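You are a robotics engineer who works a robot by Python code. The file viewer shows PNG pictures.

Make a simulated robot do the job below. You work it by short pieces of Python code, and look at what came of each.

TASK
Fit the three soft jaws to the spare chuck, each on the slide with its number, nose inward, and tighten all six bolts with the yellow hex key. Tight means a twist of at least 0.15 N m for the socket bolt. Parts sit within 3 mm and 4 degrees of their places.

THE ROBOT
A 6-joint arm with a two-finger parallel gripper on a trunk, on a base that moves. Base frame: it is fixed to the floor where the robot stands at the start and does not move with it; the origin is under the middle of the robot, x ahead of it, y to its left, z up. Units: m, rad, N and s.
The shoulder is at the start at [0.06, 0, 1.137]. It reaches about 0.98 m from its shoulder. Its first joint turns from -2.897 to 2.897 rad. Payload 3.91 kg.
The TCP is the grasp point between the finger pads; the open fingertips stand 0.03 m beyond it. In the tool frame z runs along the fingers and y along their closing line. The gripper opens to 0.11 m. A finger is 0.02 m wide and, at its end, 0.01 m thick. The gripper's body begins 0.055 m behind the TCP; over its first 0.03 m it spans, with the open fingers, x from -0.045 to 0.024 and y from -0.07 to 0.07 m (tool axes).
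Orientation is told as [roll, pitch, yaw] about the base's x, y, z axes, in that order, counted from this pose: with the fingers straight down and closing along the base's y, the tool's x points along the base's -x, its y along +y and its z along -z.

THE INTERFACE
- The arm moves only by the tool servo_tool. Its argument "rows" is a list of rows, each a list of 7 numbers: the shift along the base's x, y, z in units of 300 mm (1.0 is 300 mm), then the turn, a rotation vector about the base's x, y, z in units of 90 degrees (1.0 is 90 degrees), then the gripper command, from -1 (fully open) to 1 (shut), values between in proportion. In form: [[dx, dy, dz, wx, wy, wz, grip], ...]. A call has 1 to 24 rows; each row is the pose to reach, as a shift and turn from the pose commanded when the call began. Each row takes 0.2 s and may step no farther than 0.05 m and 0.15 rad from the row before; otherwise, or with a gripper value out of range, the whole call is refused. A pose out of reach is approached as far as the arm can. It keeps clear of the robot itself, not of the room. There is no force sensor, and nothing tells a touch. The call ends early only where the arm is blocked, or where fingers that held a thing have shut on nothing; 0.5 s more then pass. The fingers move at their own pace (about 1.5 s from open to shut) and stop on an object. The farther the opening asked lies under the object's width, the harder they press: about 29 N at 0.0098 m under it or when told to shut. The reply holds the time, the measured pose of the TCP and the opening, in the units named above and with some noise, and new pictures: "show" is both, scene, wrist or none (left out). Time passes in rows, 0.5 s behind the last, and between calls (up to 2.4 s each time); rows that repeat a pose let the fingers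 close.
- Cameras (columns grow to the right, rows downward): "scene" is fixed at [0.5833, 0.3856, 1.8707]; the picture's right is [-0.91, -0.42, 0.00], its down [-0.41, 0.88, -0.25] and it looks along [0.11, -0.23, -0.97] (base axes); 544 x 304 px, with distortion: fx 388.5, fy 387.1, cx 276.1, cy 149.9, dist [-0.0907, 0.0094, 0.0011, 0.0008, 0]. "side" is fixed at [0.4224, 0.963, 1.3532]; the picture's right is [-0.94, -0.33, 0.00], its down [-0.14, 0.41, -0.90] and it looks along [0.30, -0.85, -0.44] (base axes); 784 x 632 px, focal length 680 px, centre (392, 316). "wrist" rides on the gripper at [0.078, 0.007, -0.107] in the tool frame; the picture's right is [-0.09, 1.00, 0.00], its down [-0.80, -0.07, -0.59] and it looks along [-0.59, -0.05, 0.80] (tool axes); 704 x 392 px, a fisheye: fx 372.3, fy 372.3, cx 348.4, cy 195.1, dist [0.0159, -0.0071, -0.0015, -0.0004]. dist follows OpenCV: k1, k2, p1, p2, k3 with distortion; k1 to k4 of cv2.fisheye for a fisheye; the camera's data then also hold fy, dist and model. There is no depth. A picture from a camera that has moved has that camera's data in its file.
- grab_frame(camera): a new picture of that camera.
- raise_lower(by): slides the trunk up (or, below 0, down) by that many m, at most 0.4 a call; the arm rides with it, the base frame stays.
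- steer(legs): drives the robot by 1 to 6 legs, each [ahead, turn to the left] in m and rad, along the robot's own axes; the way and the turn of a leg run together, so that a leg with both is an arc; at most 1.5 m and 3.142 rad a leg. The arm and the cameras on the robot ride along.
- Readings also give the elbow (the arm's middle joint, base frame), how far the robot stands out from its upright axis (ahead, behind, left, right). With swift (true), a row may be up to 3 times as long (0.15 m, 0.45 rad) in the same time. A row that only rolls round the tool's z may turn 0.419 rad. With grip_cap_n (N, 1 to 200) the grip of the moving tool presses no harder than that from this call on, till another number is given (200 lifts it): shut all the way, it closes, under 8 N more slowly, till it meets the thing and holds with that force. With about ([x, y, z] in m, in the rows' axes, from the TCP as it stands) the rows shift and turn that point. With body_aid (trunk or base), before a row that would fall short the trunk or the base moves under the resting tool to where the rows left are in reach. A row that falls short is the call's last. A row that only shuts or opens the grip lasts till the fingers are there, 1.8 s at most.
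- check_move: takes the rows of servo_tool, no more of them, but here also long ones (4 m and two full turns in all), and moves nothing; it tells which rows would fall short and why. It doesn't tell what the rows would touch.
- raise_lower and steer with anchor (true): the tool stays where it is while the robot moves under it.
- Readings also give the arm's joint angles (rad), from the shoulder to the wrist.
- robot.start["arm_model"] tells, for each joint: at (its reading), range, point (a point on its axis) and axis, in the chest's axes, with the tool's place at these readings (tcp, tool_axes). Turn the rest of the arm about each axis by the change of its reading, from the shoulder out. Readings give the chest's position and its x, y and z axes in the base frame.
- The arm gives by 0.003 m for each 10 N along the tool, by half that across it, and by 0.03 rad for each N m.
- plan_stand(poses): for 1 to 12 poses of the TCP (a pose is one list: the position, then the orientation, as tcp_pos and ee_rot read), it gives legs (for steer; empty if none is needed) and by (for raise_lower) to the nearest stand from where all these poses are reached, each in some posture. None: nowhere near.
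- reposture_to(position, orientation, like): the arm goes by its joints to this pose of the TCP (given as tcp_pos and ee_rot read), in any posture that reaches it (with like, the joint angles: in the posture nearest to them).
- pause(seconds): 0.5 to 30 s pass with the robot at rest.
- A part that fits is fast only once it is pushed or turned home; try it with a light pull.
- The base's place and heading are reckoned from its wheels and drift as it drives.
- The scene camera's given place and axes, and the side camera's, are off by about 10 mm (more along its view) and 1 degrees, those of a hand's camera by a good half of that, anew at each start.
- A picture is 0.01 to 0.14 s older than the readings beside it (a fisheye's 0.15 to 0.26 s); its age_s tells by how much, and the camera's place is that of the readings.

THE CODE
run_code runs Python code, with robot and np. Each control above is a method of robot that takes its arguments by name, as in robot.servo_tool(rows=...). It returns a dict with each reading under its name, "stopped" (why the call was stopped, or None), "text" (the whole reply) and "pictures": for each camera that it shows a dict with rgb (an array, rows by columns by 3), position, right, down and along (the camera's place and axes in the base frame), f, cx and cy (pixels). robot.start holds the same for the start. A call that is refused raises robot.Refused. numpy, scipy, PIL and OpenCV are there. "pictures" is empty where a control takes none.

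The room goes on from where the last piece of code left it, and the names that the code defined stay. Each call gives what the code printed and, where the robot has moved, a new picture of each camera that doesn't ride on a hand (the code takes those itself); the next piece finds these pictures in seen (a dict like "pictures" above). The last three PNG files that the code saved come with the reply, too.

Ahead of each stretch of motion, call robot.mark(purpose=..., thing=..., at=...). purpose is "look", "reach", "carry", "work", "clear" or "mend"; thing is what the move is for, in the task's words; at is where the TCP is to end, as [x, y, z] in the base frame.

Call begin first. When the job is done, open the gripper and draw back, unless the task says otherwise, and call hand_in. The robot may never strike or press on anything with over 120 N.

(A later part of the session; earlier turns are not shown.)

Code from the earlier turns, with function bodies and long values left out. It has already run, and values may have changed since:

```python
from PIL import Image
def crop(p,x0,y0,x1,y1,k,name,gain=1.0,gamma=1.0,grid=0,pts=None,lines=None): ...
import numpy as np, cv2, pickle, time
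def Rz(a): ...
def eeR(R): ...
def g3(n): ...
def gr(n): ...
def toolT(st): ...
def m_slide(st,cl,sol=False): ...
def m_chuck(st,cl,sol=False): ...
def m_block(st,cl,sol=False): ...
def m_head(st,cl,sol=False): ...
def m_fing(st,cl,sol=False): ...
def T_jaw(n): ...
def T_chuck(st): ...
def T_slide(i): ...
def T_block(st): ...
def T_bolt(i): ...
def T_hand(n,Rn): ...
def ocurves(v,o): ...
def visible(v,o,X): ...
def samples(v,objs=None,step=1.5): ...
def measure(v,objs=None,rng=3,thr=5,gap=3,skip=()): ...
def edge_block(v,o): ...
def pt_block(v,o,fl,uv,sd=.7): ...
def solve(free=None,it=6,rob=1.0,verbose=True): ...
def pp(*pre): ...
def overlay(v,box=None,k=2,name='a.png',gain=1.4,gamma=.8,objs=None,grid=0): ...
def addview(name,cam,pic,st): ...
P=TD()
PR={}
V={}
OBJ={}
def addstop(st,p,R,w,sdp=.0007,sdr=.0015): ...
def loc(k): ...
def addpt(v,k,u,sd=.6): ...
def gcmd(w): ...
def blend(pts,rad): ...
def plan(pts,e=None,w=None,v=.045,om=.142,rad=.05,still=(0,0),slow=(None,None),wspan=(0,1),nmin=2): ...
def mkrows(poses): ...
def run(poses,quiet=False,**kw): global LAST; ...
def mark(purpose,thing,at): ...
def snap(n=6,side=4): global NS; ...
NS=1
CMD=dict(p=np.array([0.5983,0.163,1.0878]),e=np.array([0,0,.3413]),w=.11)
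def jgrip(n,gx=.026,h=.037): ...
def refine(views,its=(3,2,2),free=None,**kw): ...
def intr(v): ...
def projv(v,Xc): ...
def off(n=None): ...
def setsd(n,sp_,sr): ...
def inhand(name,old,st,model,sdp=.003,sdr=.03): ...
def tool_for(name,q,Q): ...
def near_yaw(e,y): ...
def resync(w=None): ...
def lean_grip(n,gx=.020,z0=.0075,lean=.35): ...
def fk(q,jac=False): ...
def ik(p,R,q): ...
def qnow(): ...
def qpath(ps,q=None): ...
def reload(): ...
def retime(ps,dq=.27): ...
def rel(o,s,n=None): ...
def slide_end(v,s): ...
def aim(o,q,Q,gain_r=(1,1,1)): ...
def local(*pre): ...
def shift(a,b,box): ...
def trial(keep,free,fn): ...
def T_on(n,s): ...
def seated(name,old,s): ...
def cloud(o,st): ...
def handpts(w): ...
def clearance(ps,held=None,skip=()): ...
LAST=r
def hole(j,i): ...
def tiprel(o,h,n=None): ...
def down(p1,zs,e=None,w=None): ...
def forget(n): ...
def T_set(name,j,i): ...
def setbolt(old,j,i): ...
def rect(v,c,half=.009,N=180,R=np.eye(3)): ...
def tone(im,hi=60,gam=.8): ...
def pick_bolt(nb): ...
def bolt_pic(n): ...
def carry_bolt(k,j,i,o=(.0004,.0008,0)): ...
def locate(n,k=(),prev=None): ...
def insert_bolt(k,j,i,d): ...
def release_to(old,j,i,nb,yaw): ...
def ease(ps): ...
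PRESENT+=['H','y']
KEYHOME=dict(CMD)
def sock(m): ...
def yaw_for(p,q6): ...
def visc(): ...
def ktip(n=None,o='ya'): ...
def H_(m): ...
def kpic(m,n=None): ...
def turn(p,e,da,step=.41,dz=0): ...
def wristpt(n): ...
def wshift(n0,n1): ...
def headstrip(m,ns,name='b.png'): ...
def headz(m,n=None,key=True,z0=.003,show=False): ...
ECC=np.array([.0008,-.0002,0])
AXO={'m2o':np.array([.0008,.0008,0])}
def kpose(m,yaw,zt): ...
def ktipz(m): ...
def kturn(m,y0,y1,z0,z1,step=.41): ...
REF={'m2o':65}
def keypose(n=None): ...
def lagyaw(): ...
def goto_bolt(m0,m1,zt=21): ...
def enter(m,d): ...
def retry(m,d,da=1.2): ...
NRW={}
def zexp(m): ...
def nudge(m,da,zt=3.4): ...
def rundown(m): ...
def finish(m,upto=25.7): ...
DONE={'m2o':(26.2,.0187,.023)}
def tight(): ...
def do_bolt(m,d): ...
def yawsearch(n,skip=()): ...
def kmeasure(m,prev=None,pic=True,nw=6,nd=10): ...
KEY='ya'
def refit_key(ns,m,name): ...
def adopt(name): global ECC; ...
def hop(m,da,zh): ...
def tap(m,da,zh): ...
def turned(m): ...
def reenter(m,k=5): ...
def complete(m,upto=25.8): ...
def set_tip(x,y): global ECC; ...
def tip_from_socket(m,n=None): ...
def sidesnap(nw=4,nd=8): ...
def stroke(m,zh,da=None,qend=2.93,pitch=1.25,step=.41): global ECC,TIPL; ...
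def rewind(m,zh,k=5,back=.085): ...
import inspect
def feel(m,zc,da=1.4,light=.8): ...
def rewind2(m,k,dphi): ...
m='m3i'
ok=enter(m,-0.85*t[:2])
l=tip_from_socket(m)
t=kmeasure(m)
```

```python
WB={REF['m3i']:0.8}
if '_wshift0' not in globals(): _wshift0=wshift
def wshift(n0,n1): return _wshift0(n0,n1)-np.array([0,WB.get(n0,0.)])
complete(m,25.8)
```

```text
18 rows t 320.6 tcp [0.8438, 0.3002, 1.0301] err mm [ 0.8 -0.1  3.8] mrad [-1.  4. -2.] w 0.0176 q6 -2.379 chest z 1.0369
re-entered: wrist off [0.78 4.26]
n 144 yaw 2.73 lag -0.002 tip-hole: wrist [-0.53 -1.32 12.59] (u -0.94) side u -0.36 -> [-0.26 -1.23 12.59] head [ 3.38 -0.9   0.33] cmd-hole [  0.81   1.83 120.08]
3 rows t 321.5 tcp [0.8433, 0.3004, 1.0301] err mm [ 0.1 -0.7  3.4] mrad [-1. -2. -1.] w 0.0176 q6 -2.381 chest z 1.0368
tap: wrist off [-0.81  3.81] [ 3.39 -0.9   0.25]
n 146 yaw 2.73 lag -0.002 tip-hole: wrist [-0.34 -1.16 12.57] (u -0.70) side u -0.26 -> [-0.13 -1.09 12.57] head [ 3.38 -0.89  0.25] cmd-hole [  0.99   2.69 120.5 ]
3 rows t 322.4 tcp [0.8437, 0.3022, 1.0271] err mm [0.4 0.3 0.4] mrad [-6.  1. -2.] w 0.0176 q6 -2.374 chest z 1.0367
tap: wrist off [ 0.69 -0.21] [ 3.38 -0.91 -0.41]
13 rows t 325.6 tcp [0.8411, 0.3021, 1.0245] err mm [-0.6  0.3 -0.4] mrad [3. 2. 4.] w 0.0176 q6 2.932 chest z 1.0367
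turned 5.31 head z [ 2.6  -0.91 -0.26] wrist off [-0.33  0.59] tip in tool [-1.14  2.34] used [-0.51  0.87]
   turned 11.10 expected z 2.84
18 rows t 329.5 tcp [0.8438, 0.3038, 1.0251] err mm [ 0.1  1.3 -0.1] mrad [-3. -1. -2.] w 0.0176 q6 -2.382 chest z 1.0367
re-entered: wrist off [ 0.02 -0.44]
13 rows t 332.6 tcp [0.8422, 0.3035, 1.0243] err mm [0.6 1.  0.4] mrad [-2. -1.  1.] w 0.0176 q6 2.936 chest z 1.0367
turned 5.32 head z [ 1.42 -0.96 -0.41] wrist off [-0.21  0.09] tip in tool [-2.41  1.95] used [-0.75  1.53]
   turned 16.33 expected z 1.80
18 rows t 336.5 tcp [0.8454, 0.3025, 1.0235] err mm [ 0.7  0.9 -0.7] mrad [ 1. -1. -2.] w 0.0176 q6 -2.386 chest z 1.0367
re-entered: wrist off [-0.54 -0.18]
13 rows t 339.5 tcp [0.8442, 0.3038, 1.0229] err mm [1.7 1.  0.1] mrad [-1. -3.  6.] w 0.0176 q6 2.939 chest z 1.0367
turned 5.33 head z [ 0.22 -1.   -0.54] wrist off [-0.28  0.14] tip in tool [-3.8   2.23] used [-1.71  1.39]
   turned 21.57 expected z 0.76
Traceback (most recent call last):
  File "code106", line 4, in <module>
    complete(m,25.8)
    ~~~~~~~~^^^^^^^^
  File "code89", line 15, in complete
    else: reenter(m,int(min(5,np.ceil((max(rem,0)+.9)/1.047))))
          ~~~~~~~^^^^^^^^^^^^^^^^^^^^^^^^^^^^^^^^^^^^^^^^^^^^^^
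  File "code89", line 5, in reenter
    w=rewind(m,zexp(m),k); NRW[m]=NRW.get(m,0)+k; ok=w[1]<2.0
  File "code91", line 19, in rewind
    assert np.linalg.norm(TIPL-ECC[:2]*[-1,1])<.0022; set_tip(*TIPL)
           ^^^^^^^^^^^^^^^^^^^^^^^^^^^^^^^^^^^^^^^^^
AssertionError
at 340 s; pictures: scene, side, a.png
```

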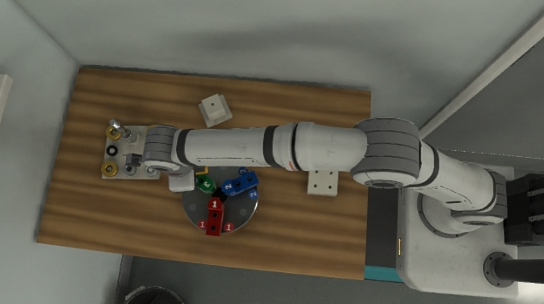

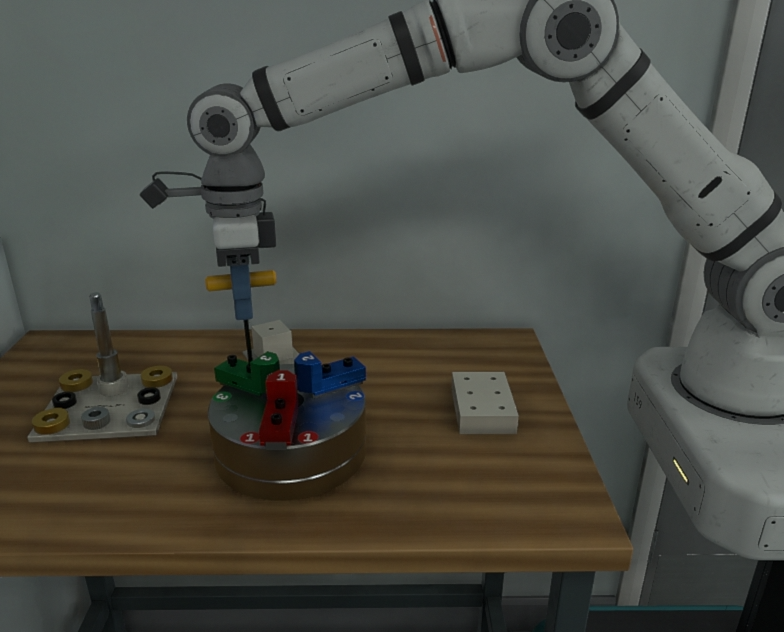

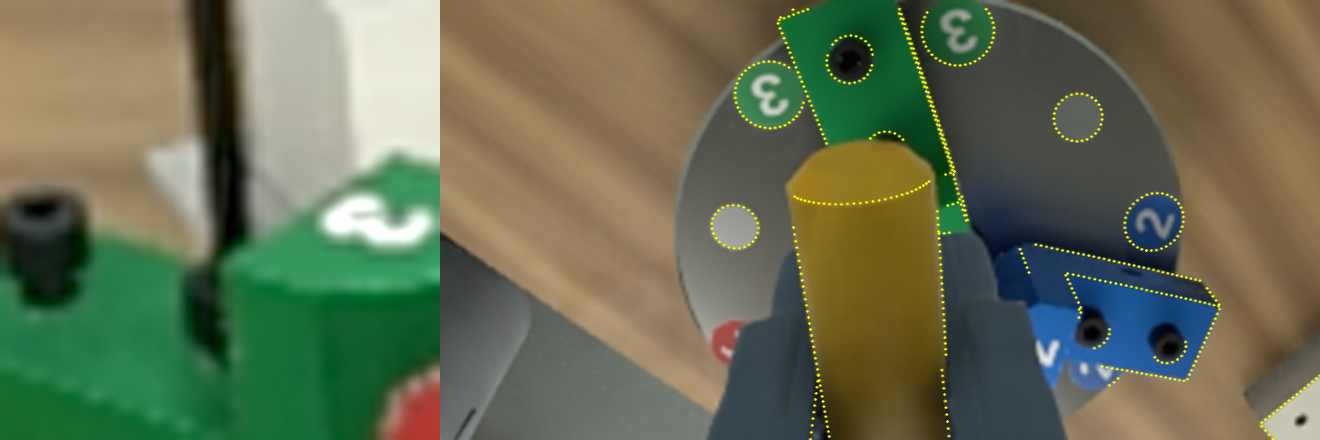

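```python
print(NS, AXO[m])
for n in range(138,NS+1):
    try: kp=keypose(n)
    except Exception as ex: kp=str(ex)
    l=tip_from_socket(m,n); a,A=toolT('t%d'%n)
    print(n,'tip if centred',(l*1e3).round(2),'key',kp,'tcp-hole',((a-H_(m))*1e3).round(2),'local',[round(P['t%d.'%n+k]*1e3,2) for k in('x','y','z','rx','ry','rz')])
```

```text
152 [ 0.0005 -0.0023  0.    ]
138 tip if centred [-1.25  0.9 ] key [ 71.  345.4 347.5] tcp-hole [  0.84   1.15 124.05] local [np.float64(0.56), np.float64(-0.95), np.float64(-3.28), np.float64(0.1), np.float64(-0.22), np.float64(3.41)]
139 tip if centred [-0.97  1.9 ] key [ 70.6 340.5 352. ] tcp-hole [  1.67  -0.86 122.23] local [np.float64(0.36), np.float64(-1.79), np.float64(-1.4), np.float64(3.91), np.float64(0.66), np.float64(75.49)]
140 tip if centred [-0.97  1.9 ] key [ 70.5 340.8 351.9] tcp-hole [  1.67  -0.86 122.21] local [np.float64(0.36), np.float64(-1.79), np.float64(-1.42), np.float64(3.91), np.float64(0.71), np.float64(75.48)]
141 tip if centred [-0.97  1.64] key [ 69.7 353.9 351.4] tcp-hole [ -0.67   1.1  118.45] local [np.float64(-0.57), np.float64(-1.66), np.float64(-0.68), np.float64(2.58), np.float64(-5.19), np.float64(103.16)]
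142 tip if centred [-0.97  1.64] key [ 69.5 353.8 351.3] tcp-hole [ -0.68   1.09 118.46] local [np.float64(-0.58), np.float64(-1.67), np.float64(-0.67), np.float64(2.63), np.float64(-5.27), np.float64(103.15)]
143 tip if centred [-1.01  0.22] key [ 70.9 346.  336.1] tcp-hole [  0.85  -0.26 122.6 ] local [np.float64(-0.28), np.float64(-2.06), np.float64(-0.62), np.float64(1.72), np.float64(-3.13), np.float64(-1.99)]
144 tip if centred [-1.    0.22] key [ 70.8 346.  336. ] tcp-hole [  0.83  -0.24 122.59] local [np.float64(-0.29), np.float64(-2.04), np.float64(-0.64), np.float64(1.59), np.float64(-3.2), np.float64(-1.99)]
145 tip if centred [-1.11  0.45] key [ 70.7 346.1 336.1] tcp-hole [  0.85   0.3  122.57] local [np.float64(-0.19), np.float64(-2.09), np.float64(-0.65), np.float64(-1.35), np.float64(-1.26), np.float64(-1.98)]
146 tip if centred [-1.11  0.44] key [ 70.8 346.1 336. ] tcp-hole [  0.85   0.29 122.56] local [np.float64(-0.19), np.float64(-2.11), np.float64(-0.66), np.float64(-1.29), np.float64(-1.2), np.float64(-2.0)]
147 tip if centred [-0.45  2.1 ] key [ 70.8 346.  336.1] tcp-hole [  1.28   1.52 120.97] local [np.float64(0.03), np.float64(-2.06), np.float64(0.3), np.float64(6.32), np.float64(-0.55), np.float64(-0.95)]
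148 tip if centred [-1.14  2.34] key [ 69.7 352.7 351.2] tcp-hole [ -1.13   2.18 117.47] local [np.float64(-0.4), np.float64(-1.28), np.float64(-1.1), np.float64(0.21), np.float64(-6.08), np.float64(7.66)]
149 tip if centred [-0.79  2.71] key [ 70.5 346.2 336.1] tcp-hole [  1.49   1.93 119.9 ] local [np.float64(-0.06), np.float64(-2.73), np.float64(0.91), np.float64(5.97), np.float64(-0.09), np.float64(-0.48)]
150 tip if centred [-2.41  1.95] key [ 69.8 353.3 351.4] tcp-hole [  0.53   3.14 116.13] local [np.float64(0.91), np.float64(-1.3), np.float64(-1.74), np.float64(-0.12), np.float64(-2.32), np.float64(53.4)]
151 tip if centred [-2.42  2.62] key [ 70.3 346.3 337.3] tcp-hole [  2.71   0.84 116.76] local [np.float64(-0.09), np.float64(-2.69), np.float64(-0.97), np.float64(4.13), np.float64(-2.58), np.float64(1.86)]
152 tip if centred [-3.8   2.23] key [ 69.8 354.2 351.3] tcp-hole [  0.88   3.94 115.31] local [np.float64(-0.42), np.float64(-0.85), np.float64(-1.37), np.float64(-0.48), np.float64(-1.04), np.float64(141.16)]
at 340 s; pictures: none, as the robot has not moved
```

```python
print(KEY)
ims=[crop(V['d%d'%n]['pic'],198,250,288,380,4,None,1.5,.8) for n in (141,148,150,152)]
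Image.fromarray(np.hstack(ims)).save('a.png')
def handle_tilt(n):
    im=V['d%d'%n]['pic']['rgbf'][255:305,195:290]; ye=np.clip((im[...,0]-im[...,2])/(im.sum(2)/3+1)-.25,0,.6)
    xs=[x for x in list(range(18,30))+list(range(62,74))]; ys=[(ye[:,x]*np.arange(50)).sum()/ye[:,x].sum() for x in xs]
    return np.polyfit(xs,ys,1)[0]
print([round(handle_tilt(n)*1e3,1) for n in (141,142,148,150,152)])
```

```text
ya
[np.float64(-72.6), np.float64(-72.7), np.float64(-81.2), np.float64(-89.3), np.float64(-98.7)]
at 340 s; pictures: a.png
```

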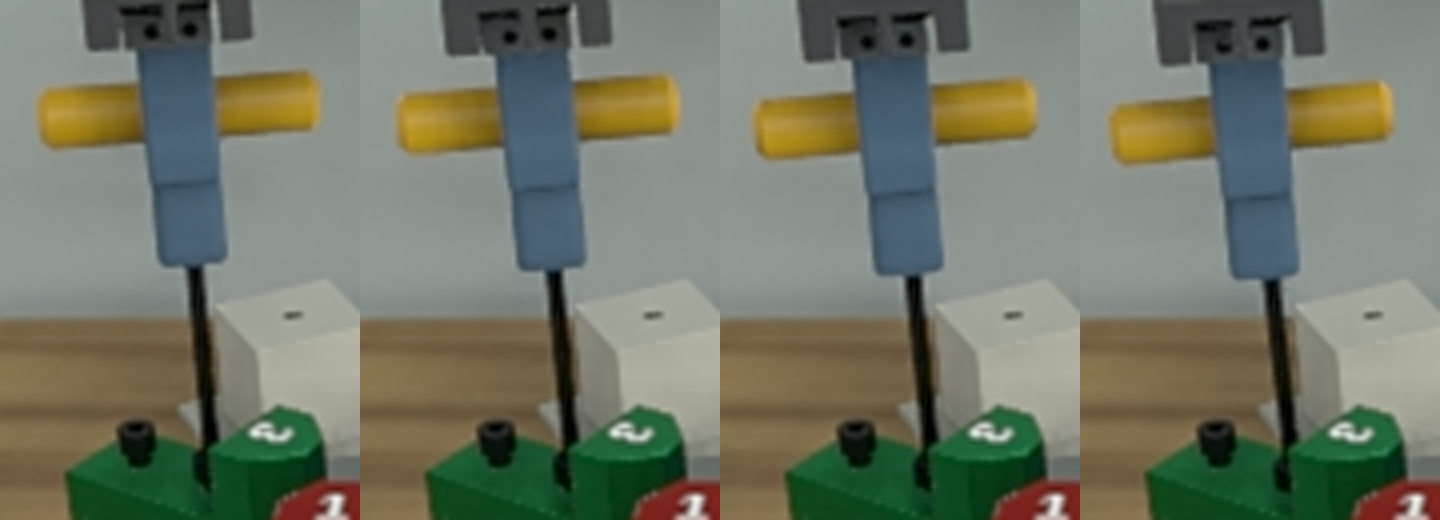

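```python
def airturn(m,y0,y1,z0,z1):
    """wind back in the air; the hand's small circle is cut to what a fast roll allows"""
    n=int(np.ceil(abs(y1-y0)/.41-1e-9)); f=min(1,.0028/np.linalg.norm(ECC)); ps=[]
    for i in range(1,n+1):
        s=i/n; y=y0+(y1-y0)*s; p,e,w=kpose(m,y,z0+(z1-z0)*s)
        ps.append((p+(1-f)*(Rz(y)@ECC-((1-s)*Rz(y0)@ECC+s*Rz(y1)@ECC)),e,w))
    return ps
def rewind(m,zh,k=5,back=.085):
    y=CMD['e'][2]; top=zh+7.8; y1=y+back+k*np.pi/3
    assert np.linalg.norm(TIPL-ECC[:2]*[-1,1])<.003
    ps=[kpose(m,y+back,ktipz(m)+1.5),kpose(m,y+back,top+3)]      # straight out, as it stands
    p0=ps[-1][0].copy(); set_tip(*TIPL); d=p0-kpose(m,y+back,top+3)[0]
    a=airturn(m,y+back,y1,top+3.5,top+3); n=len(a)
    ps+=[(p+d*max(0,1-(i+1)/(n-1)),e,w) for i,(p,e,w) in enumerate(a)]+[kpose(m,y1,top+.5),kpose(m,y1,top-2),kpose(m,y1,top-4)]
    print('largest shift in a fast row',max(np.linalg.norm(ps[i+1][0]-ps[i][0]) for i in range(1,n+1))*1e3)
    run(ps); n=sidesnap(); w=wshift(REF[m],n); print('re-entered: wrist off',w,'tip if centred',(tip_from_socket(m)*1e3).round(2)); return w
TIPL=np.array([-3.85,1.9])*1e-3
ECC_keep=ECC.copy()
try:
    w=rewind(m,zexp(m),5); NRW[m]+=5; print(turned(m))
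except robot.Refused as ex:
    print('refused',ex); ECC=ECC_keep
```

```text
largest shift in a fast row 1.3058676047520192
18 rows t 343.4 tcp [0.8478, 0.3014, 1.0227] err mm [ 1.8  0.4 -0.4] mrad [ 0.  1. -3.] w 0.0176 q6 -2.384 chest z 1.0367
re-entered: wrist off [ 0.27 -0.04] tip if centred [-3.37  2.94]
21.49
at 343 s; pictures: scene, side
```

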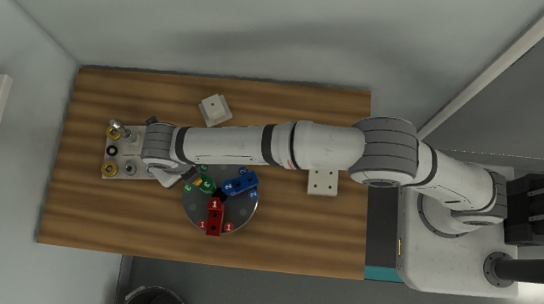

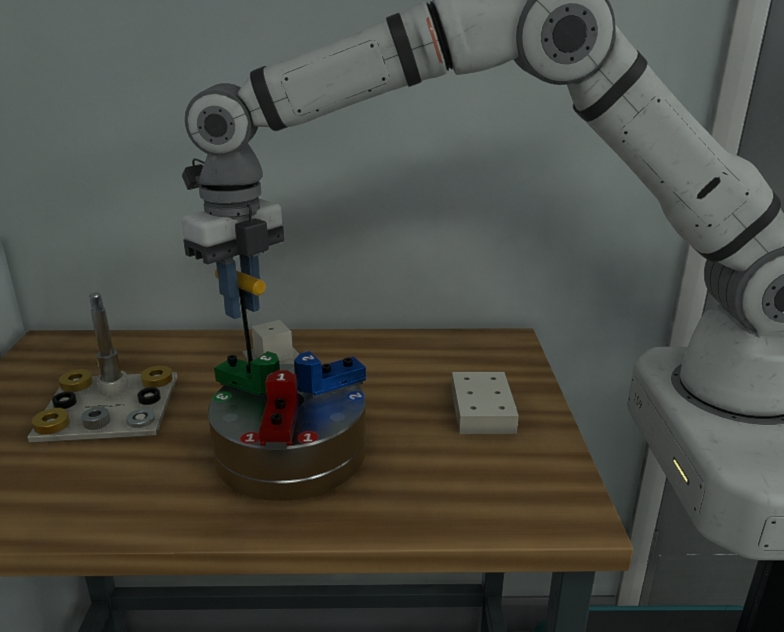

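```python
def stroke2(m,da,E1,A1,step=.36):
    global ECC,TIPL
    y=CMD['e'][2]; zh=zexp(m); z0=ktipz(m); z1=max(zh-1.25*da/6.283,0)+3.5; E0=ECC.copy(); A0=AXO[m].copy()
    def at(s):
        global ECC
        b=min(1,1.6*s); ECC=E0+(E1-E0)*b; AXO[m]=A0+(A1-A0)*b; return kpose(m,y-da*s,z0+(z1-z0)*s)
    S=np.linspace(0,1,400); X=np.array([at(s)[0] for s in S]); c=np.r_[0,np.cumsum(np.maximum(np.linalg.norm(np.diff(X,axis=0),axis=1)/.00128,da/399/step))]
    k=int(np.ceil(c[-1])); ps=[at(np.interp(c[-1]*i/k,c,S)) for i in range(1,k+1)]
    run(ps); n=sidesnap(); z=headz(m,n,z0=max(zh-1,.2)*1e-3); TIPL=tip_from_socket(m)
    print('turned %.2f (total %.2f) head z'%(da,turned(m)),np.array(z),'wrist off',wshift(REF[m],n),'tip in tool',(TIPL*1e3).round(2),'used',(ECC[:2]*[-1e3,1e3]).round(2))
stroke2(m,25.8-turned(m),np.array([1.3,1.6,0])*1e-3,np.array([.6,-1.5,0])*1e-3)
while not tight():
    assert turned(m)<27.6 and LAST['joint angles'][-1]<2.8
    nudge(m,min(.28,2.96-LAST['joint angles'][-1]))
n=snap(6,8); print('TIGHT',m,'turned %.2f'%turned(m),np.array(headz(m,n,z0=.0003)),wshift(REF[m],n)); kpic(m); DONE[m]=(turned(m),LAST['grip_width'],lagyaw())
```

```text
13 rows t 346.4 tcp [0.8404, 0.3028, 1.0211] err mm [ 0.4  1.5 -1. ] mrad [ 7.  3. 15.] w 0.0176 q6 1.909 chest z 1.0367
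turned 4.31 (total 25.80) head z [-0.43 -0.87 -0.23] wrist off [0.42 0.74] tip in tool [-2.96  2.1 ] used [-1.3  1.6]
turned 26.08 w 0.0182 lag 20 err [ 2.  -1.2  0. ] q6 2.187
TIGHT m3i turned 26.08 [-0.41 -0.87 -0.35] [0.76 0.55]
at 347 s; pictures: scene, side, a.png
```

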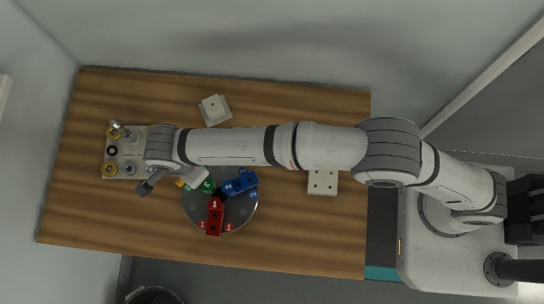

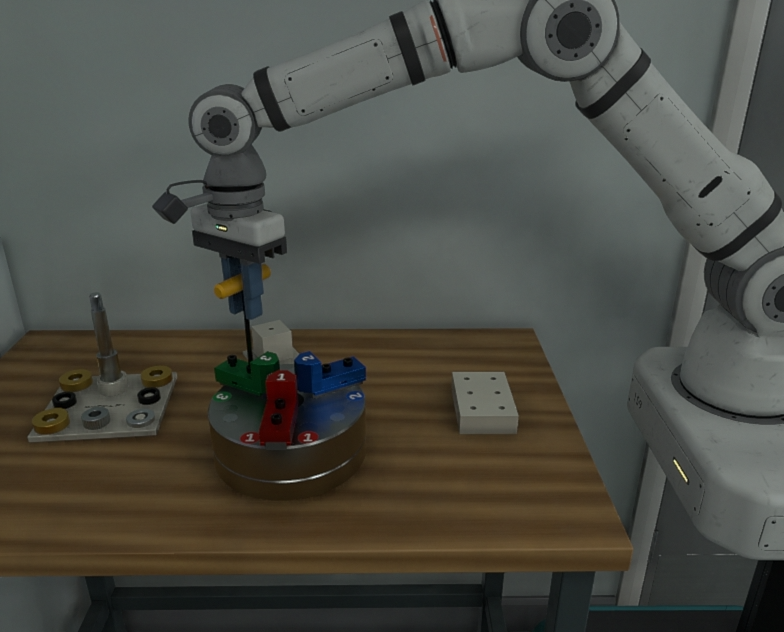

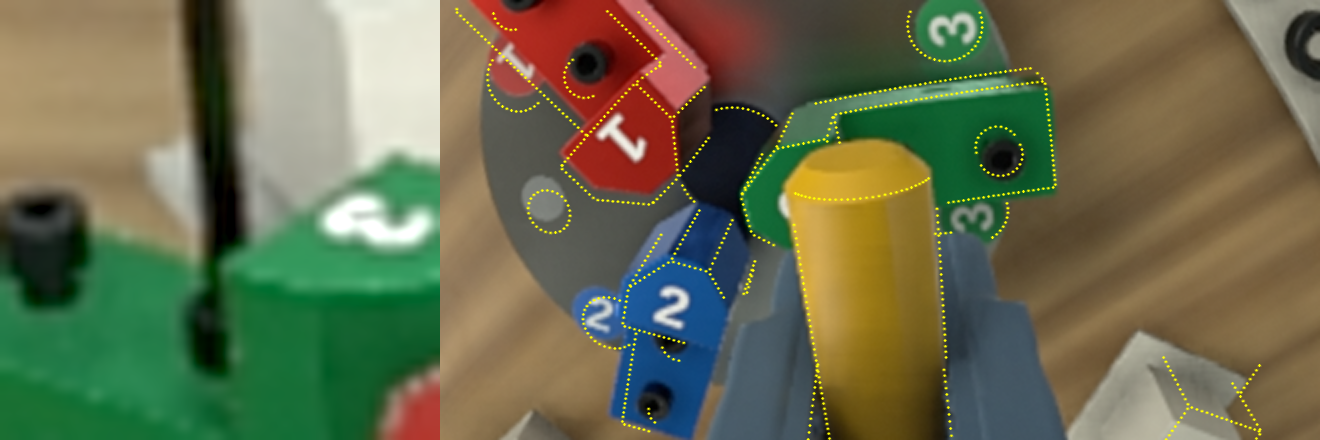

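```python
def goto_bolt2(m0,m1,tip,zt=21):
    y=CMD['e'][2]; yb=y+.14; y1=yaw_for(H_(m1)+[0,0,.125],-2.93)
    ps=[kpose(m0,yb,ktipz(m0)+.5),kpose(m0,yb,12)]; set_tip(*tip)
    X,L=blend([ps[-1][0],kpose(m0,yb,zt+2)[0],kpose(m1,yb,zt+2)[0],kpose(m1,yb,19)[0]],.012); n=int(np.ceil(L/.014)); ym=yb+.145*n
    for i in range(1,n): ps.append((X[int(round(i/n*399))],np.array([0,0,yb+.145*i]),0.))
    cl=ps[2:]; ps+=[kpose(m1,ym,19)]+airturn(m1,ym,y1,19,17.5)+[kpose(m1,y1,z) for z in(16,15.55,15.5)]
    P[m0+'.z']=0.; PR[m0+'.z']=(0,.0003); print(clearance(cl,'ya'))
    mark('carry','yellow hex key',ps[-1][0]); run(ps); t=kmeasure(m1,65); REF[m1]=NS; WB[NS]=float(np.clip(15.5-t[2]-.2,-1,1)); return t
l=tip_from_socket(m); print(l*1e3,TIPL*1e3)
AXO['m3o']=np.array([.0006,-.0009,0])
t=goto_bolt2('m3i','m3o',(l+TIPL)/2); m='m3o'; print(WB)
```

```text
[-2.8642  1.9612] [-2.9626  2.0987]
['13J3', '12m3o', '12m3o']
20 rows t 351.2 tcp [0.8768, 0.2962, 1.033] err mm [ 1.5  0.1 -1.1] mrad [ 4. -1. -1.] w 0.0176 q6 -2.929 chest z 1.0367
n 156 yaw 3.25 lag 0.001 tip-hole: wrist [-0.33  0.58 16.4 ] (u -0.12) side u 0.51 -> [-0.03  0.68 16.4 ] head [ 5.03 -0.38 -0.34] cmd-hole [  2.07   3.24 127.9 ]
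{138: 0.8, 156: -1.0}
at 351 s; pictures: scene, side, a.png
```

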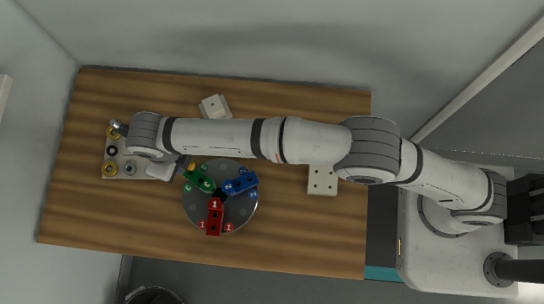

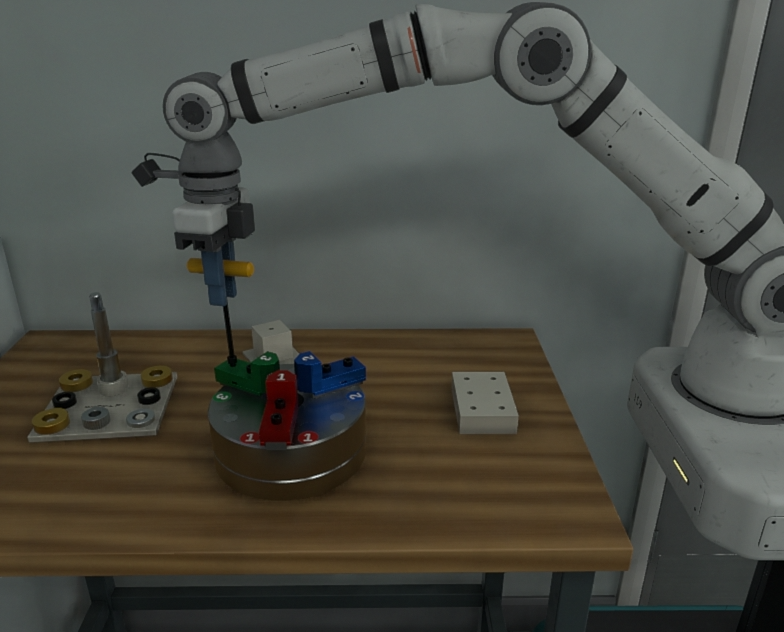

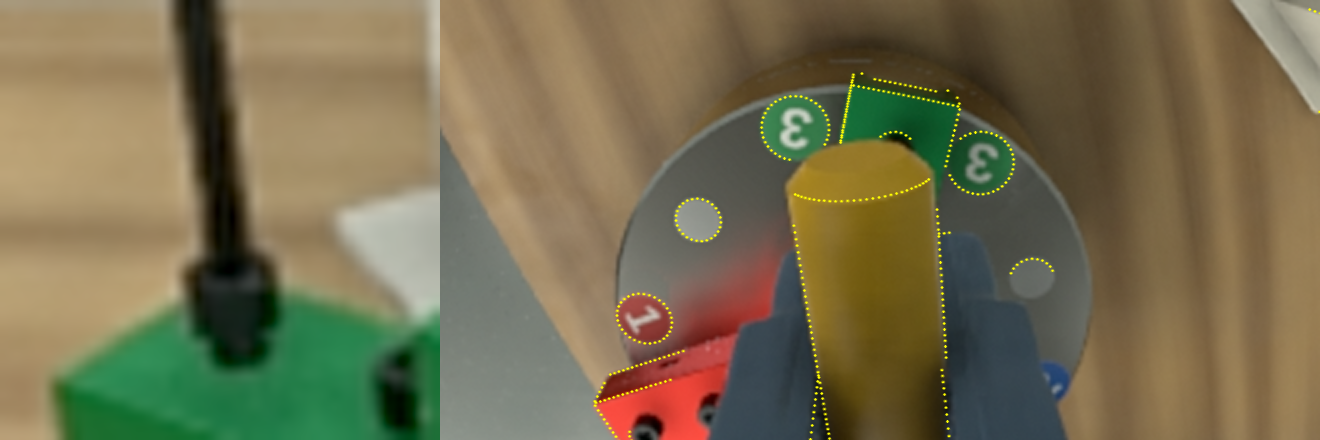

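```python
WB[REF[m]]=-.3
ok=enter(m,np.array([.05,-.55])); t=kmeasure(m); print(ok, LAST['grip_width'])
```

```text
9 rows t 353.6 tcp [0.8759, 0.2935, 1.0285] err mm [0.  1.9 0.9] mrad [ 3. -6.  5.] w 0.0176 q6 -1.738 chest z 1.0376
entered: wrist off [-0.43  3.59] [ 4.78 -0.43 -0.43]
n 158 yaw 2.05 lag 0.003 tip-hole: wrist [ 0.28  0.22 12.21] (u 0.33) side u 0.60 -> [ 0.4   0.26 12.21] head [ 4.77 -0.42 -0.41] cmd-hole [  2.6   -1.29 121.4 ]
False 0.0176
at 354 s; pictures: scene, side, a.png
```

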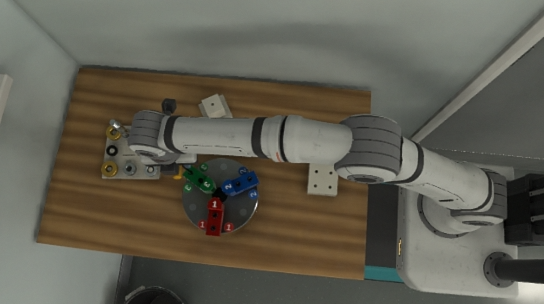

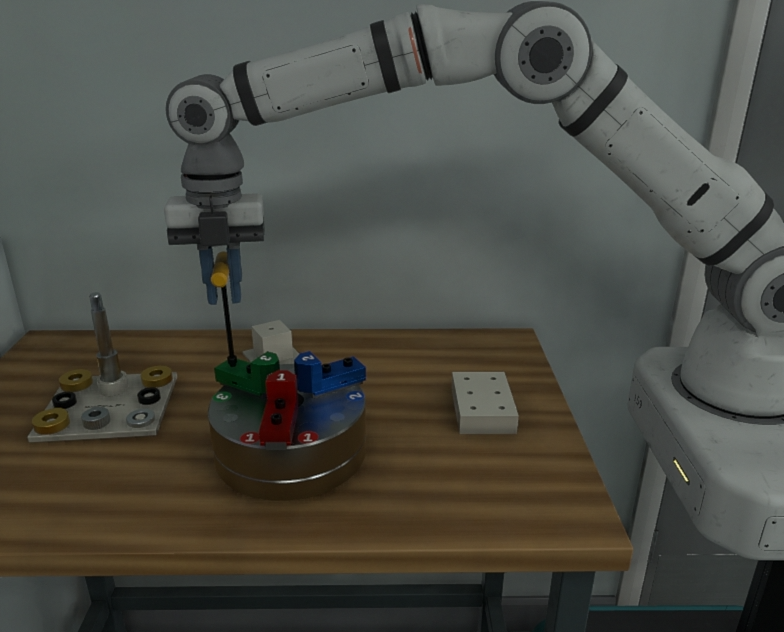

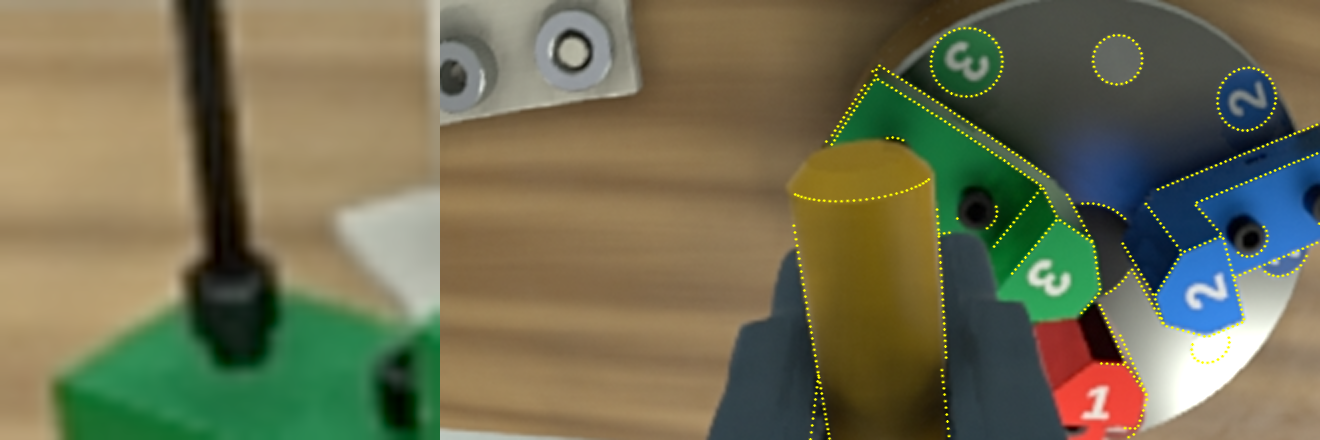

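```python
WB[REF[m]]=.1
stroke2(m,2.93-LAST['joint angles'][-1],np.array([2.0,1.7,0])*1e-3,np.array([.55,-.6,0])*1e-3,step=.41); t=kmeasure(m)
```

```text
12 rows t 356.6 tcp [0.8746, 0.2966, 1.0259] err mm [ 1.   0.7 -0.1] mrad [7. 2. 0.] w 0.0176 q6 2.936 chest z 1.0363
turned 4.67 (total 5.87) head z [ 3.94 -0.37 -0.51] wrist off [0.07 1.09] tip in tool [-2.59  2.9 ] used [-2.   1.7]
n 160 yaw -2.61 lag 0.006 tip-hole: wrist [-0.73  0.58  8.28] (u -0.49) side u 0.74 -> [-0.15  0.79  8.28] head [ 3.94 -0.37 -0.51] cmd-hole [  0.32   3.08 119.78]
at 357 s; pictures: scene, side, a.png
```

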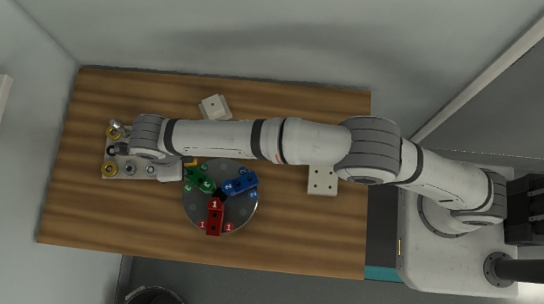

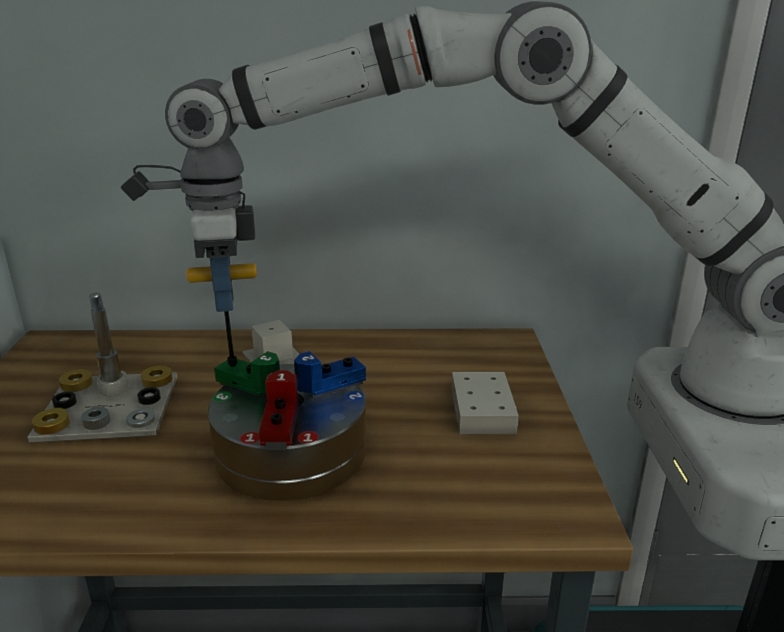

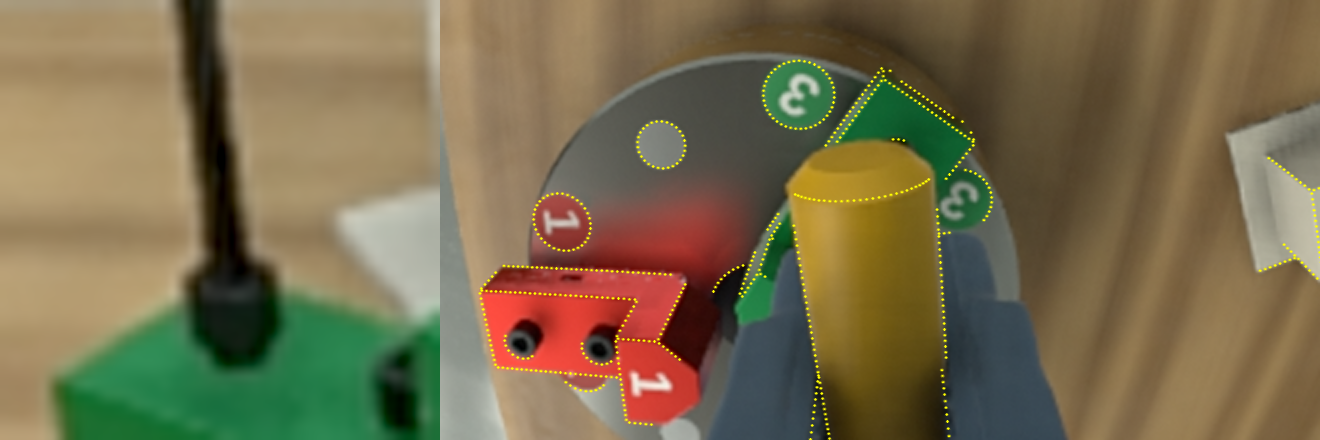

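```python
def rewind3(m,k,tip,A,back=.085):
    y=CMD['e'][2]; top=zexp(m)+7.8; y1=y+back+k*np.pi/3
    ps=[kpose(m,y+back,ktipz(m)+1.5),kpose(m,y+back,top+3)]
    p0=ps[-1][0].copy(); set_tip(*tip); AXO[m]=A.copy(); d=p0-kpose(m,y+back,top+3)[0]
    for r in (.0028,.0025,.0022,.0019):
        n=int(np.ceil(k*np.pi/3/.41-1e-9)); f=min(1,r/np.linalg.norm(ECC)); a=[]
        for i in range(1,n+1):
            s=i/n; yy=y+back+(y1-y-back)*s; p,e,w=kpose(m,yy,top+3)
            a.append((p+(1-f)*(Rz(yy)@ECC-((1-s)*Rz(y+back)@ECC+s*Rz(y1)@ECC))+d*(1-s),e,w))
        q=[p0]+[x[0] for x in a]
        if max(np.linalg.norm(q[i+1]-q[i]) for i in range(n))<.0013: break
    run(ps+a+[kpose(m,y1,top+.5),kpose(m,y1,top-2),kpose(m,y1,top-4)]); NRW[m]=NRW.get(m,0)+k
    n=sidesnap(); w=wshift(REF[m],n); l=tip_from_socket(m); print('re-entered: wrist off',w,'tip if centred',(l*1e3).round(2),'set',(np.array(tip)*1e3).round(2)); return w[1]<2.0
AR=np.array([.15,-1.15,0])*1e-3; AS=np.array([.35,.1,0])*1e-3
def cycle():
    tip=np.array([TIPL[0],.5*(TIPL[1]+.0022)])
    assert rewind3(m,5,tip,AR),'not in'
    rem=25.6-turned(m); room=2.93-LAST['joint angles'][-1]
    stroke2(m,min(rem,room),np.array([max(ECC[0]-.0008,.0005),.0019,0]),AS,step=.41 if rem>room else .36)
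for i in range(3):
    cycle()
    if tight(): break
```

```text
18 rows t 360.4 tcp [0.8774, 0.2964, 1.0256] err mm [ 0.8  1.2 -0.7] mrad [ 2.  4. -4.] w 0.0176 q6 -2.381 chest z 1.0363
re-entered: wrist off [0.89 0.39] tip if centred [-2.18  2.66] set [-2.59  2.55]
14 rows t 363.7 tcp [0.8732, 0.2962, 1.0255] err mm [-0.3  0.9  0.5] mrad [11. -3. -5.] w 0.0176 q6 2.929 chest z 1.0364
turned 5.31 (total 11.09) head z [ 2.89 -0.42 -0.49] wrist off [-1.04  1.23] tip in tool [-1.65  2.04] used [-1.79  1.9 ]
18 rows t 367.5 tcp [0.8764, 0.2962, 1.025] err mm [ 0.9  0.9 -0.3] mrad [-0. -1.  0.] w 0.0176 q6 -2.389 chest z 1.0363
re-entered: wrist off [0.31 0.77] tip if centred [-1.38  2.41] set [-1.65  2.12]
13 rows t 370.8 tcp [0.873, 0.2953, 1.0236] err mm [ 0.3  0.5 -0.3] mrad [ 5. -5.  2.] w 0.0176 q6 2.925 chest z 1.0363
turned 5.32 (total 16.33) head z [ 1.79 -0.43 -0.46] wrist off [-1.05  1.  ] tip in tool [-1.22  2.4 ] used [-0.85  1.9 ]
18 rows t 374.5 tcp [0.8765, 0.2965, 1.0236] err mm [ 1.3  0.9 -0.6] mrad [2. 1. 1.] w 0.0176 q6 -2.393 chest z 1.0363
re-entered: wrist off [0.51 0.52] tip if centred [-1.04  2.55] set [-1.22  2.3 ]
13 rows t 377.5 tcp [0.8734, 0.2952, 1.0224] err mm [ 1.   0.6 -0.5] mrad [9. 3. 2.] w 0.0176 q6 2.923 chest z 1.0363
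turned 5.32 (total 21.57) head z [ 0.48 -0.41 -0.45] wrist off [0.33 1.02] tip in tool [-1.18  2.3 ] used [-0.5  1.9]
at 378 s; pictures: scene, side
```

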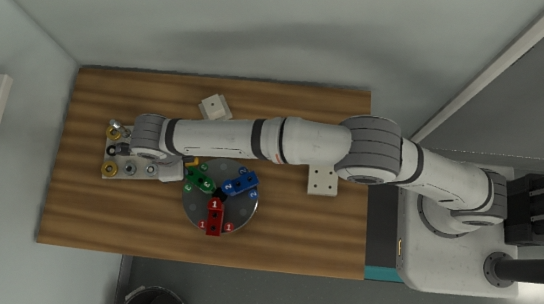

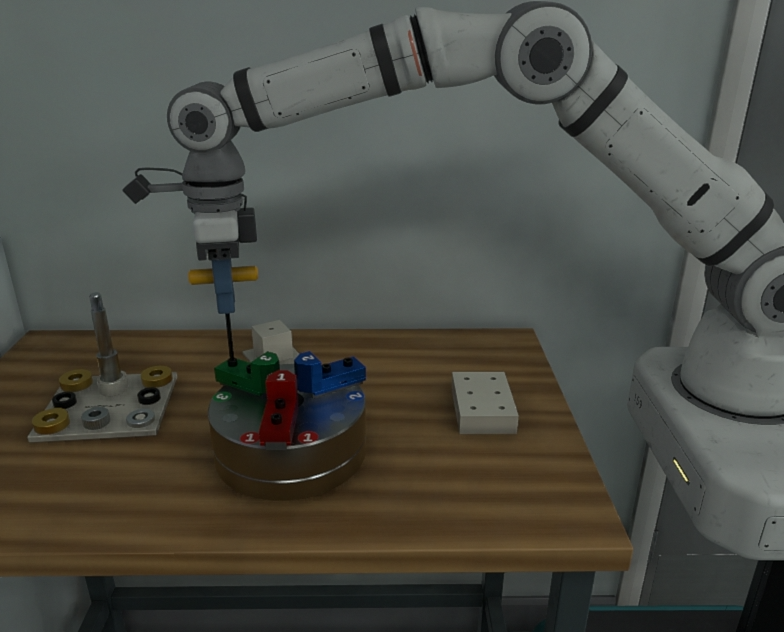

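```python
tip=np.array([TIPL[0],.5*(TIPL[1]+.0022)])
assert rewind3(m,5,tip,AR),'not in'
stroke2(m,25.8-turned(m),np.array([.0006,.0019,0]),AS,step=.36)
while not tight():
    assert turned(m)<27.6 and LAST['joint angles'][-1]<2.85
    nudge(m,min(.28,2.96-LAST['joint angles'][-1]))
n=snap(6,8); print('TIGHT',m,'turned %.2f'%turned(m),np.array(headz(m,n,z0=.0003)),wshift(REF[m],n)); kpic(m); DONE[m]=(turned(m),LAST['grip_width'],lagyaw()); print(DONE)
```

```text
18 rows t 381.4 tcp [0.8763, 0.2967, 1.0226] err mm [ 1.2  1.1 -0.6] mrad [ 2. -1.  0.] w 0.0176 q6 -2.391 chest z 1.0363
re-entered: wrist off [-0.31  0.12] tip if centred [-0.74  2.25] set [-1.18  2.25]
12 rows t 384.1 tcp [0.8727, 0.2943, 1.0221] err mm [ 1.7  0.9 -0. ] mrad [ 5.  4. 10.] w 0.0176 q6 1.911 chest z 1.0363
turned 4.32 (total 25.80) head z [-0.14 -0.39 -0.31] wrist off [1.84 0.91] tip in tool [-1.81  2.45] used [-0.6  1.9]
turned 26.08 w 0.0182 lag 23 err [1.5 1.1 0.6] q6 2.182
TIGHT m3o turned 26.08 [-0.17 -0.4  -0.34] [0.59 1.03]
{'m2o': (26.2, 0.0187, 0.023), 'm2i': (np.float64(26.259999999999998), 0.0183, np.float64(0.02512727909987286)), 'm1i': (np.float64(26.620000000000005), 0.0178, np.float64(0.017065372046796673)), 'm1o': (np.float64(25.800000000000004), 0.018, np.float64(0.01769228483673712)), 'm3i': (np.float64(26.080000000000002), 0.0182, np.float64(0.019599146501404104)), 'm3o': (np.float64(26.08), 0.0182, np.float64(0.023240578548466045))}
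at 385 s; pictures: scene, side, a.png
```

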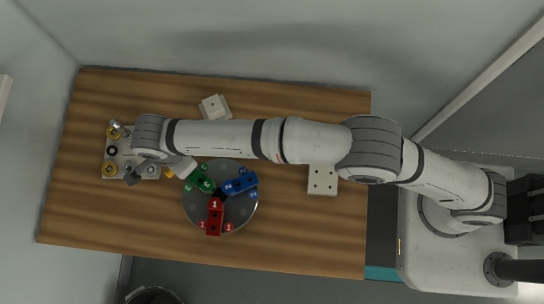

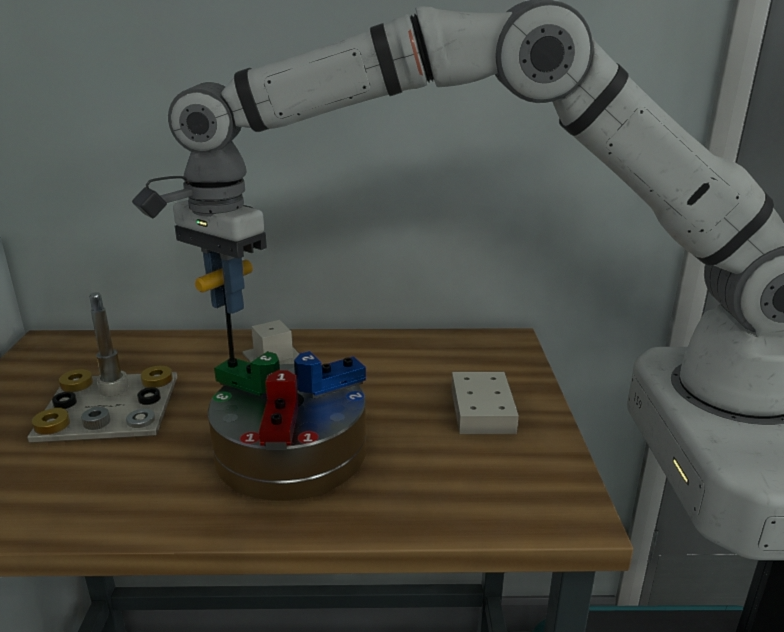

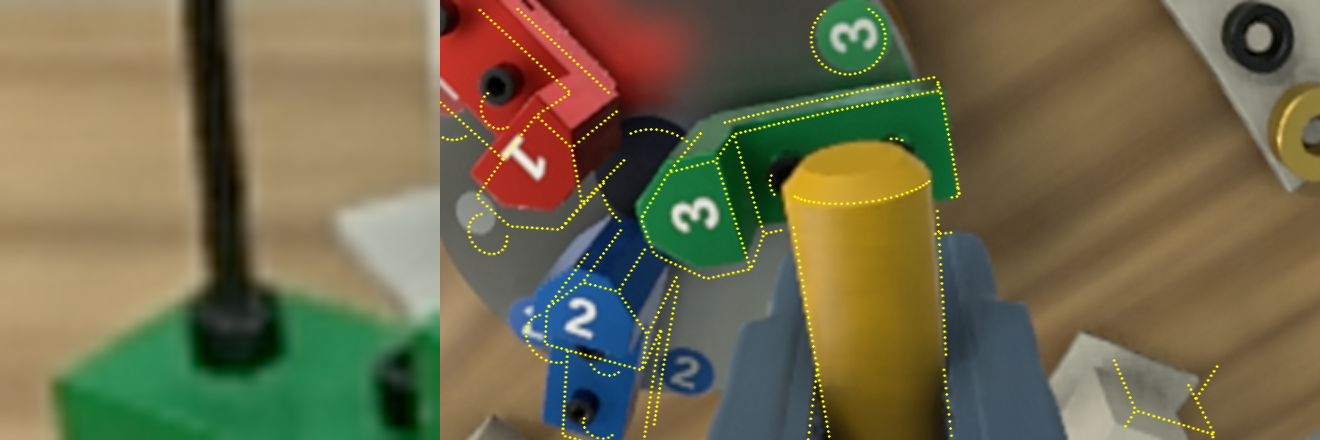

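```python
print({k:float(headz(k,NS,k=='m3o',.0003)[0]) for k in ['m1o','m1i','m2o','m2i','m3i','m3o']})
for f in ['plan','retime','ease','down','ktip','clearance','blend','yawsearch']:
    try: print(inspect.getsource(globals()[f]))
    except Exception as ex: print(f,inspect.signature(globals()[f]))
print(KEYHOME, g3('H'), gr('H'), CMD, [ (k,round(P[k],4)) for k in P if k.startswith('H') or k.startswith('h')])
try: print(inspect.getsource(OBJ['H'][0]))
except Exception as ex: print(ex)
```

```text
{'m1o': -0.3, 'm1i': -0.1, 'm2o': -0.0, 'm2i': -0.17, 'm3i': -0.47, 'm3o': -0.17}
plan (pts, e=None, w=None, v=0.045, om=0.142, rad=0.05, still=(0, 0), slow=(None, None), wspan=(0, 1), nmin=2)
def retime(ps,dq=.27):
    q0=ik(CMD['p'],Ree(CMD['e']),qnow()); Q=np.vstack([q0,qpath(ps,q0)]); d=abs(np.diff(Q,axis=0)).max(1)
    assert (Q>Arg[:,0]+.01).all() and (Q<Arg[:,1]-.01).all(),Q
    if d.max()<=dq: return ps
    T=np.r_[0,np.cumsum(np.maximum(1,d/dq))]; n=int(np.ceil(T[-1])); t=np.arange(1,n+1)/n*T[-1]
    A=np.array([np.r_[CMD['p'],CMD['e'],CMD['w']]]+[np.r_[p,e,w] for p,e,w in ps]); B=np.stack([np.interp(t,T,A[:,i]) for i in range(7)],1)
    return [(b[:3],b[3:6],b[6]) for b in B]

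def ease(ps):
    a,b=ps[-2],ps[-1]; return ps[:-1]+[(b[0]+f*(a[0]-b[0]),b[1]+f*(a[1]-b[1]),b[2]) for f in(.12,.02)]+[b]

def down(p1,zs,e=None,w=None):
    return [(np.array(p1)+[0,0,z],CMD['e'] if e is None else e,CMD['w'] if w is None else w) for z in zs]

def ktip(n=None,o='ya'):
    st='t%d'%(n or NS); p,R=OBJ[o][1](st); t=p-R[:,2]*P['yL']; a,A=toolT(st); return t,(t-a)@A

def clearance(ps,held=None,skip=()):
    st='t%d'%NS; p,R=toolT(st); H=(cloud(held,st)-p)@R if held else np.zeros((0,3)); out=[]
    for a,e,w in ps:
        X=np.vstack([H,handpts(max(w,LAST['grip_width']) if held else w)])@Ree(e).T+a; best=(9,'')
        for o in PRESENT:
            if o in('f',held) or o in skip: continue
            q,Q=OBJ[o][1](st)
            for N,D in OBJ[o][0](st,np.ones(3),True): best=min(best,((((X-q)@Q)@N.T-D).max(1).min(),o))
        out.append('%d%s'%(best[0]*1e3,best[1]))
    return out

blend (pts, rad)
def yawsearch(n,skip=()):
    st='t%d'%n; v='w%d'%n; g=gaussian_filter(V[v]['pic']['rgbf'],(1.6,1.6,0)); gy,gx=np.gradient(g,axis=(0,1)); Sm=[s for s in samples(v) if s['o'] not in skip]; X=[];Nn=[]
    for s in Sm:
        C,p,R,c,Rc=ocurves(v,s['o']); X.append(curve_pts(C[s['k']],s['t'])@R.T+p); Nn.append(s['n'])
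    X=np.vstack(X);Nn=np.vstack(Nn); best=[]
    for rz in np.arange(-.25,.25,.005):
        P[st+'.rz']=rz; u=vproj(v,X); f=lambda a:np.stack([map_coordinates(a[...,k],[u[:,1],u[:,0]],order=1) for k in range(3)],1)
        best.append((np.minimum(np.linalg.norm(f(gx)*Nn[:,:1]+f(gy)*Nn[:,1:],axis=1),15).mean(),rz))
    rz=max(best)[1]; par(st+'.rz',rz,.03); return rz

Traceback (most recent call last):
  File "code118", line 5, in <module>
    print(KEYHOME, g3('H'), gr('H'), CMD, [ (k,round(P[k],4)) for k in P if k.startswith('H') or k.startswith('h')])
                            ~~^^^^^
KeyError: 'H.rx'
at 385 s; pictures: none, as the robot has not moved
```

```python
print(KEYHOME, g3('H'), CMD, [ (k,round(float(P[k]),4)) for k in P if k.startswith('H') or k.startswith('h')])
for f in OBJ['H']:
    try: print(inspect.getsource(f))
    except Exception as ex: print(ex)
print(PRESENT)
l=tip_from_socket(m); print(l*1e3,TIPL*1e3, ktip())
```

```text
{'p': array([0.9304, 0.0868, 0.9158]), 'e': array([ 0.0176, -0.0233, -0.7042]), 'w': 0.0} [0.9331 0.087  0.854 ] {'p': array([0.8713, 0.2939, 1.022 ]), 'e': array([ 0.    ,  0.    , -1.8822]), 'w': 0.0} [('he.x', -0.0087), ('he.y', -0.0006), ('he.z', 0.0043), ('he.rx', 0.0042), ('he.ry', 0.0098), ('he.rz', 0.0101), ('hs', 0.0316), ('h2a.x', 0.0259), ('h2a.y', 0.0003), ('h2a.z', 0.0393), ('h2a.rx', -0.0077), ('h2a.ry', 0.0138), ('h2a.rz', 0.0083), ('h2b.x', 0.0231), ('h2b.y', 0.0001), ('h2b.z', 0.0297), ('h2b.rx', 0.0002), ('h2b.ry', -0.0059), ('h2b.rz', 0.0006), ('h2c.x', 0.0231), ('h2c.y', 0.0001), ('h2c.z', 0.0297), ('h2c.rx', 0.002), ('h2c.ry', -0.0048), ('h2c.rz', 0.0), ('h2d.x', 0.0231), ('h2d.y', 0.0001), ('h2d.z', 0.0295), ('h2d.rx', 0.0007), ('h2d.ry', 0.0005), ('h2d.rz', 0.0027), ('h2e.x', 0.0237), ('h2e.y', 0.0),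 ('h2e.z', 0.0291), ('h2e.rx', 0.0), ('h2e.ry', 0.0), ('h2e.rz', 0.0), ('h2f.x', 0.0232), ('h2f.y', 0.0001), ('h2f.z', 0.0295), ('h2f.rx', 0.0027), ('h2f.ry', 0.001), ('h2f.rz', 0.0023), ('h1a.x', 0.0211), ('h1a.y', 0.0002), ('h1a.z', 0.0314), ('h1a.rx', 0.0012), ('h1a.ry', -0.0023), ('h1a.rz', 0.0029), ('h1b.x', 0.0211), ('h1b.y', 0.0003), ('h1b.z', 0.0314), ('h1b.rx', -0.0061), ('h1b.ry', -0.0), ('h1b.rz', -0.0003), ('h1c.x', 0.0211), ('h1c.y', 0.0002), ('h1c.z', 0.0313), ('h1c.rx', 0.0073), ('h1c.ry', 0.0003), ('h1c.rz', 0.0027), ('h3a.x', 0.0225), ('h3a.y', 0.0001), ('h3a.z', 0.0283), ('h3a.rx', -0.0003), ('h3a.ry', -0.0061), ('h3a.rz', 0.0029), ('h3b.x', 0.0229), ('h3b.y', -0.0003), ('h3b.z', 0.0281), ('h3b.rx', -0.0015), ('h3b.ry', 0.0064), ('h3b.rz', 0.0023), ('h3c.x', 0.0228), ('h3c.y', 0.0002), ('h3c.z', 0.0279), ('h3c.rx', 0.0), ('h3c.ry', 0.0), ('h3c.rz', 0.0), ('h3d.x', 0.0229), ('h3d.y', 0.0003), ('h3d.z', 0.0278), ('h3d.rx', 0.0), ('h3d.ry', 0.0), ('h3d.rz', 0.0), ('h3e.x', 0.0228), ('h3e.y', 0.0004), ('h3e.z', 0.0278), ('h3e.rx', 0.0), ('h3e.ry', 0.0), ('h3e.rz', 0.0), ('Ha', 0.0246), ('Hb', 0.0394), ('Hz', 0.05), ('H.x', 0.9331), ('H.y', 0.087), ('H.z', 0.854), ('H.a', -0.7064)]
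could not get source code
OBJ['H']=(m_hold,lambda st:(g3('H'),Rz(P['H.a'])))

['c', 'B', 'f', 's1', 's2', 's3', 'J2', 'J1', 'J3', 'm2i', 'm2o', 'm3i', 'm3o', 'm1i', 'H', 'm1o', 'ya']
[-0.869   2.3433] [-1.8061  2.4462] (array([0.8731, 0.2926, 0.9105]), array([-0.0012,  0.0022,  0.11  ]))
at 385 s; pictures: none, as the robot has not moved
```

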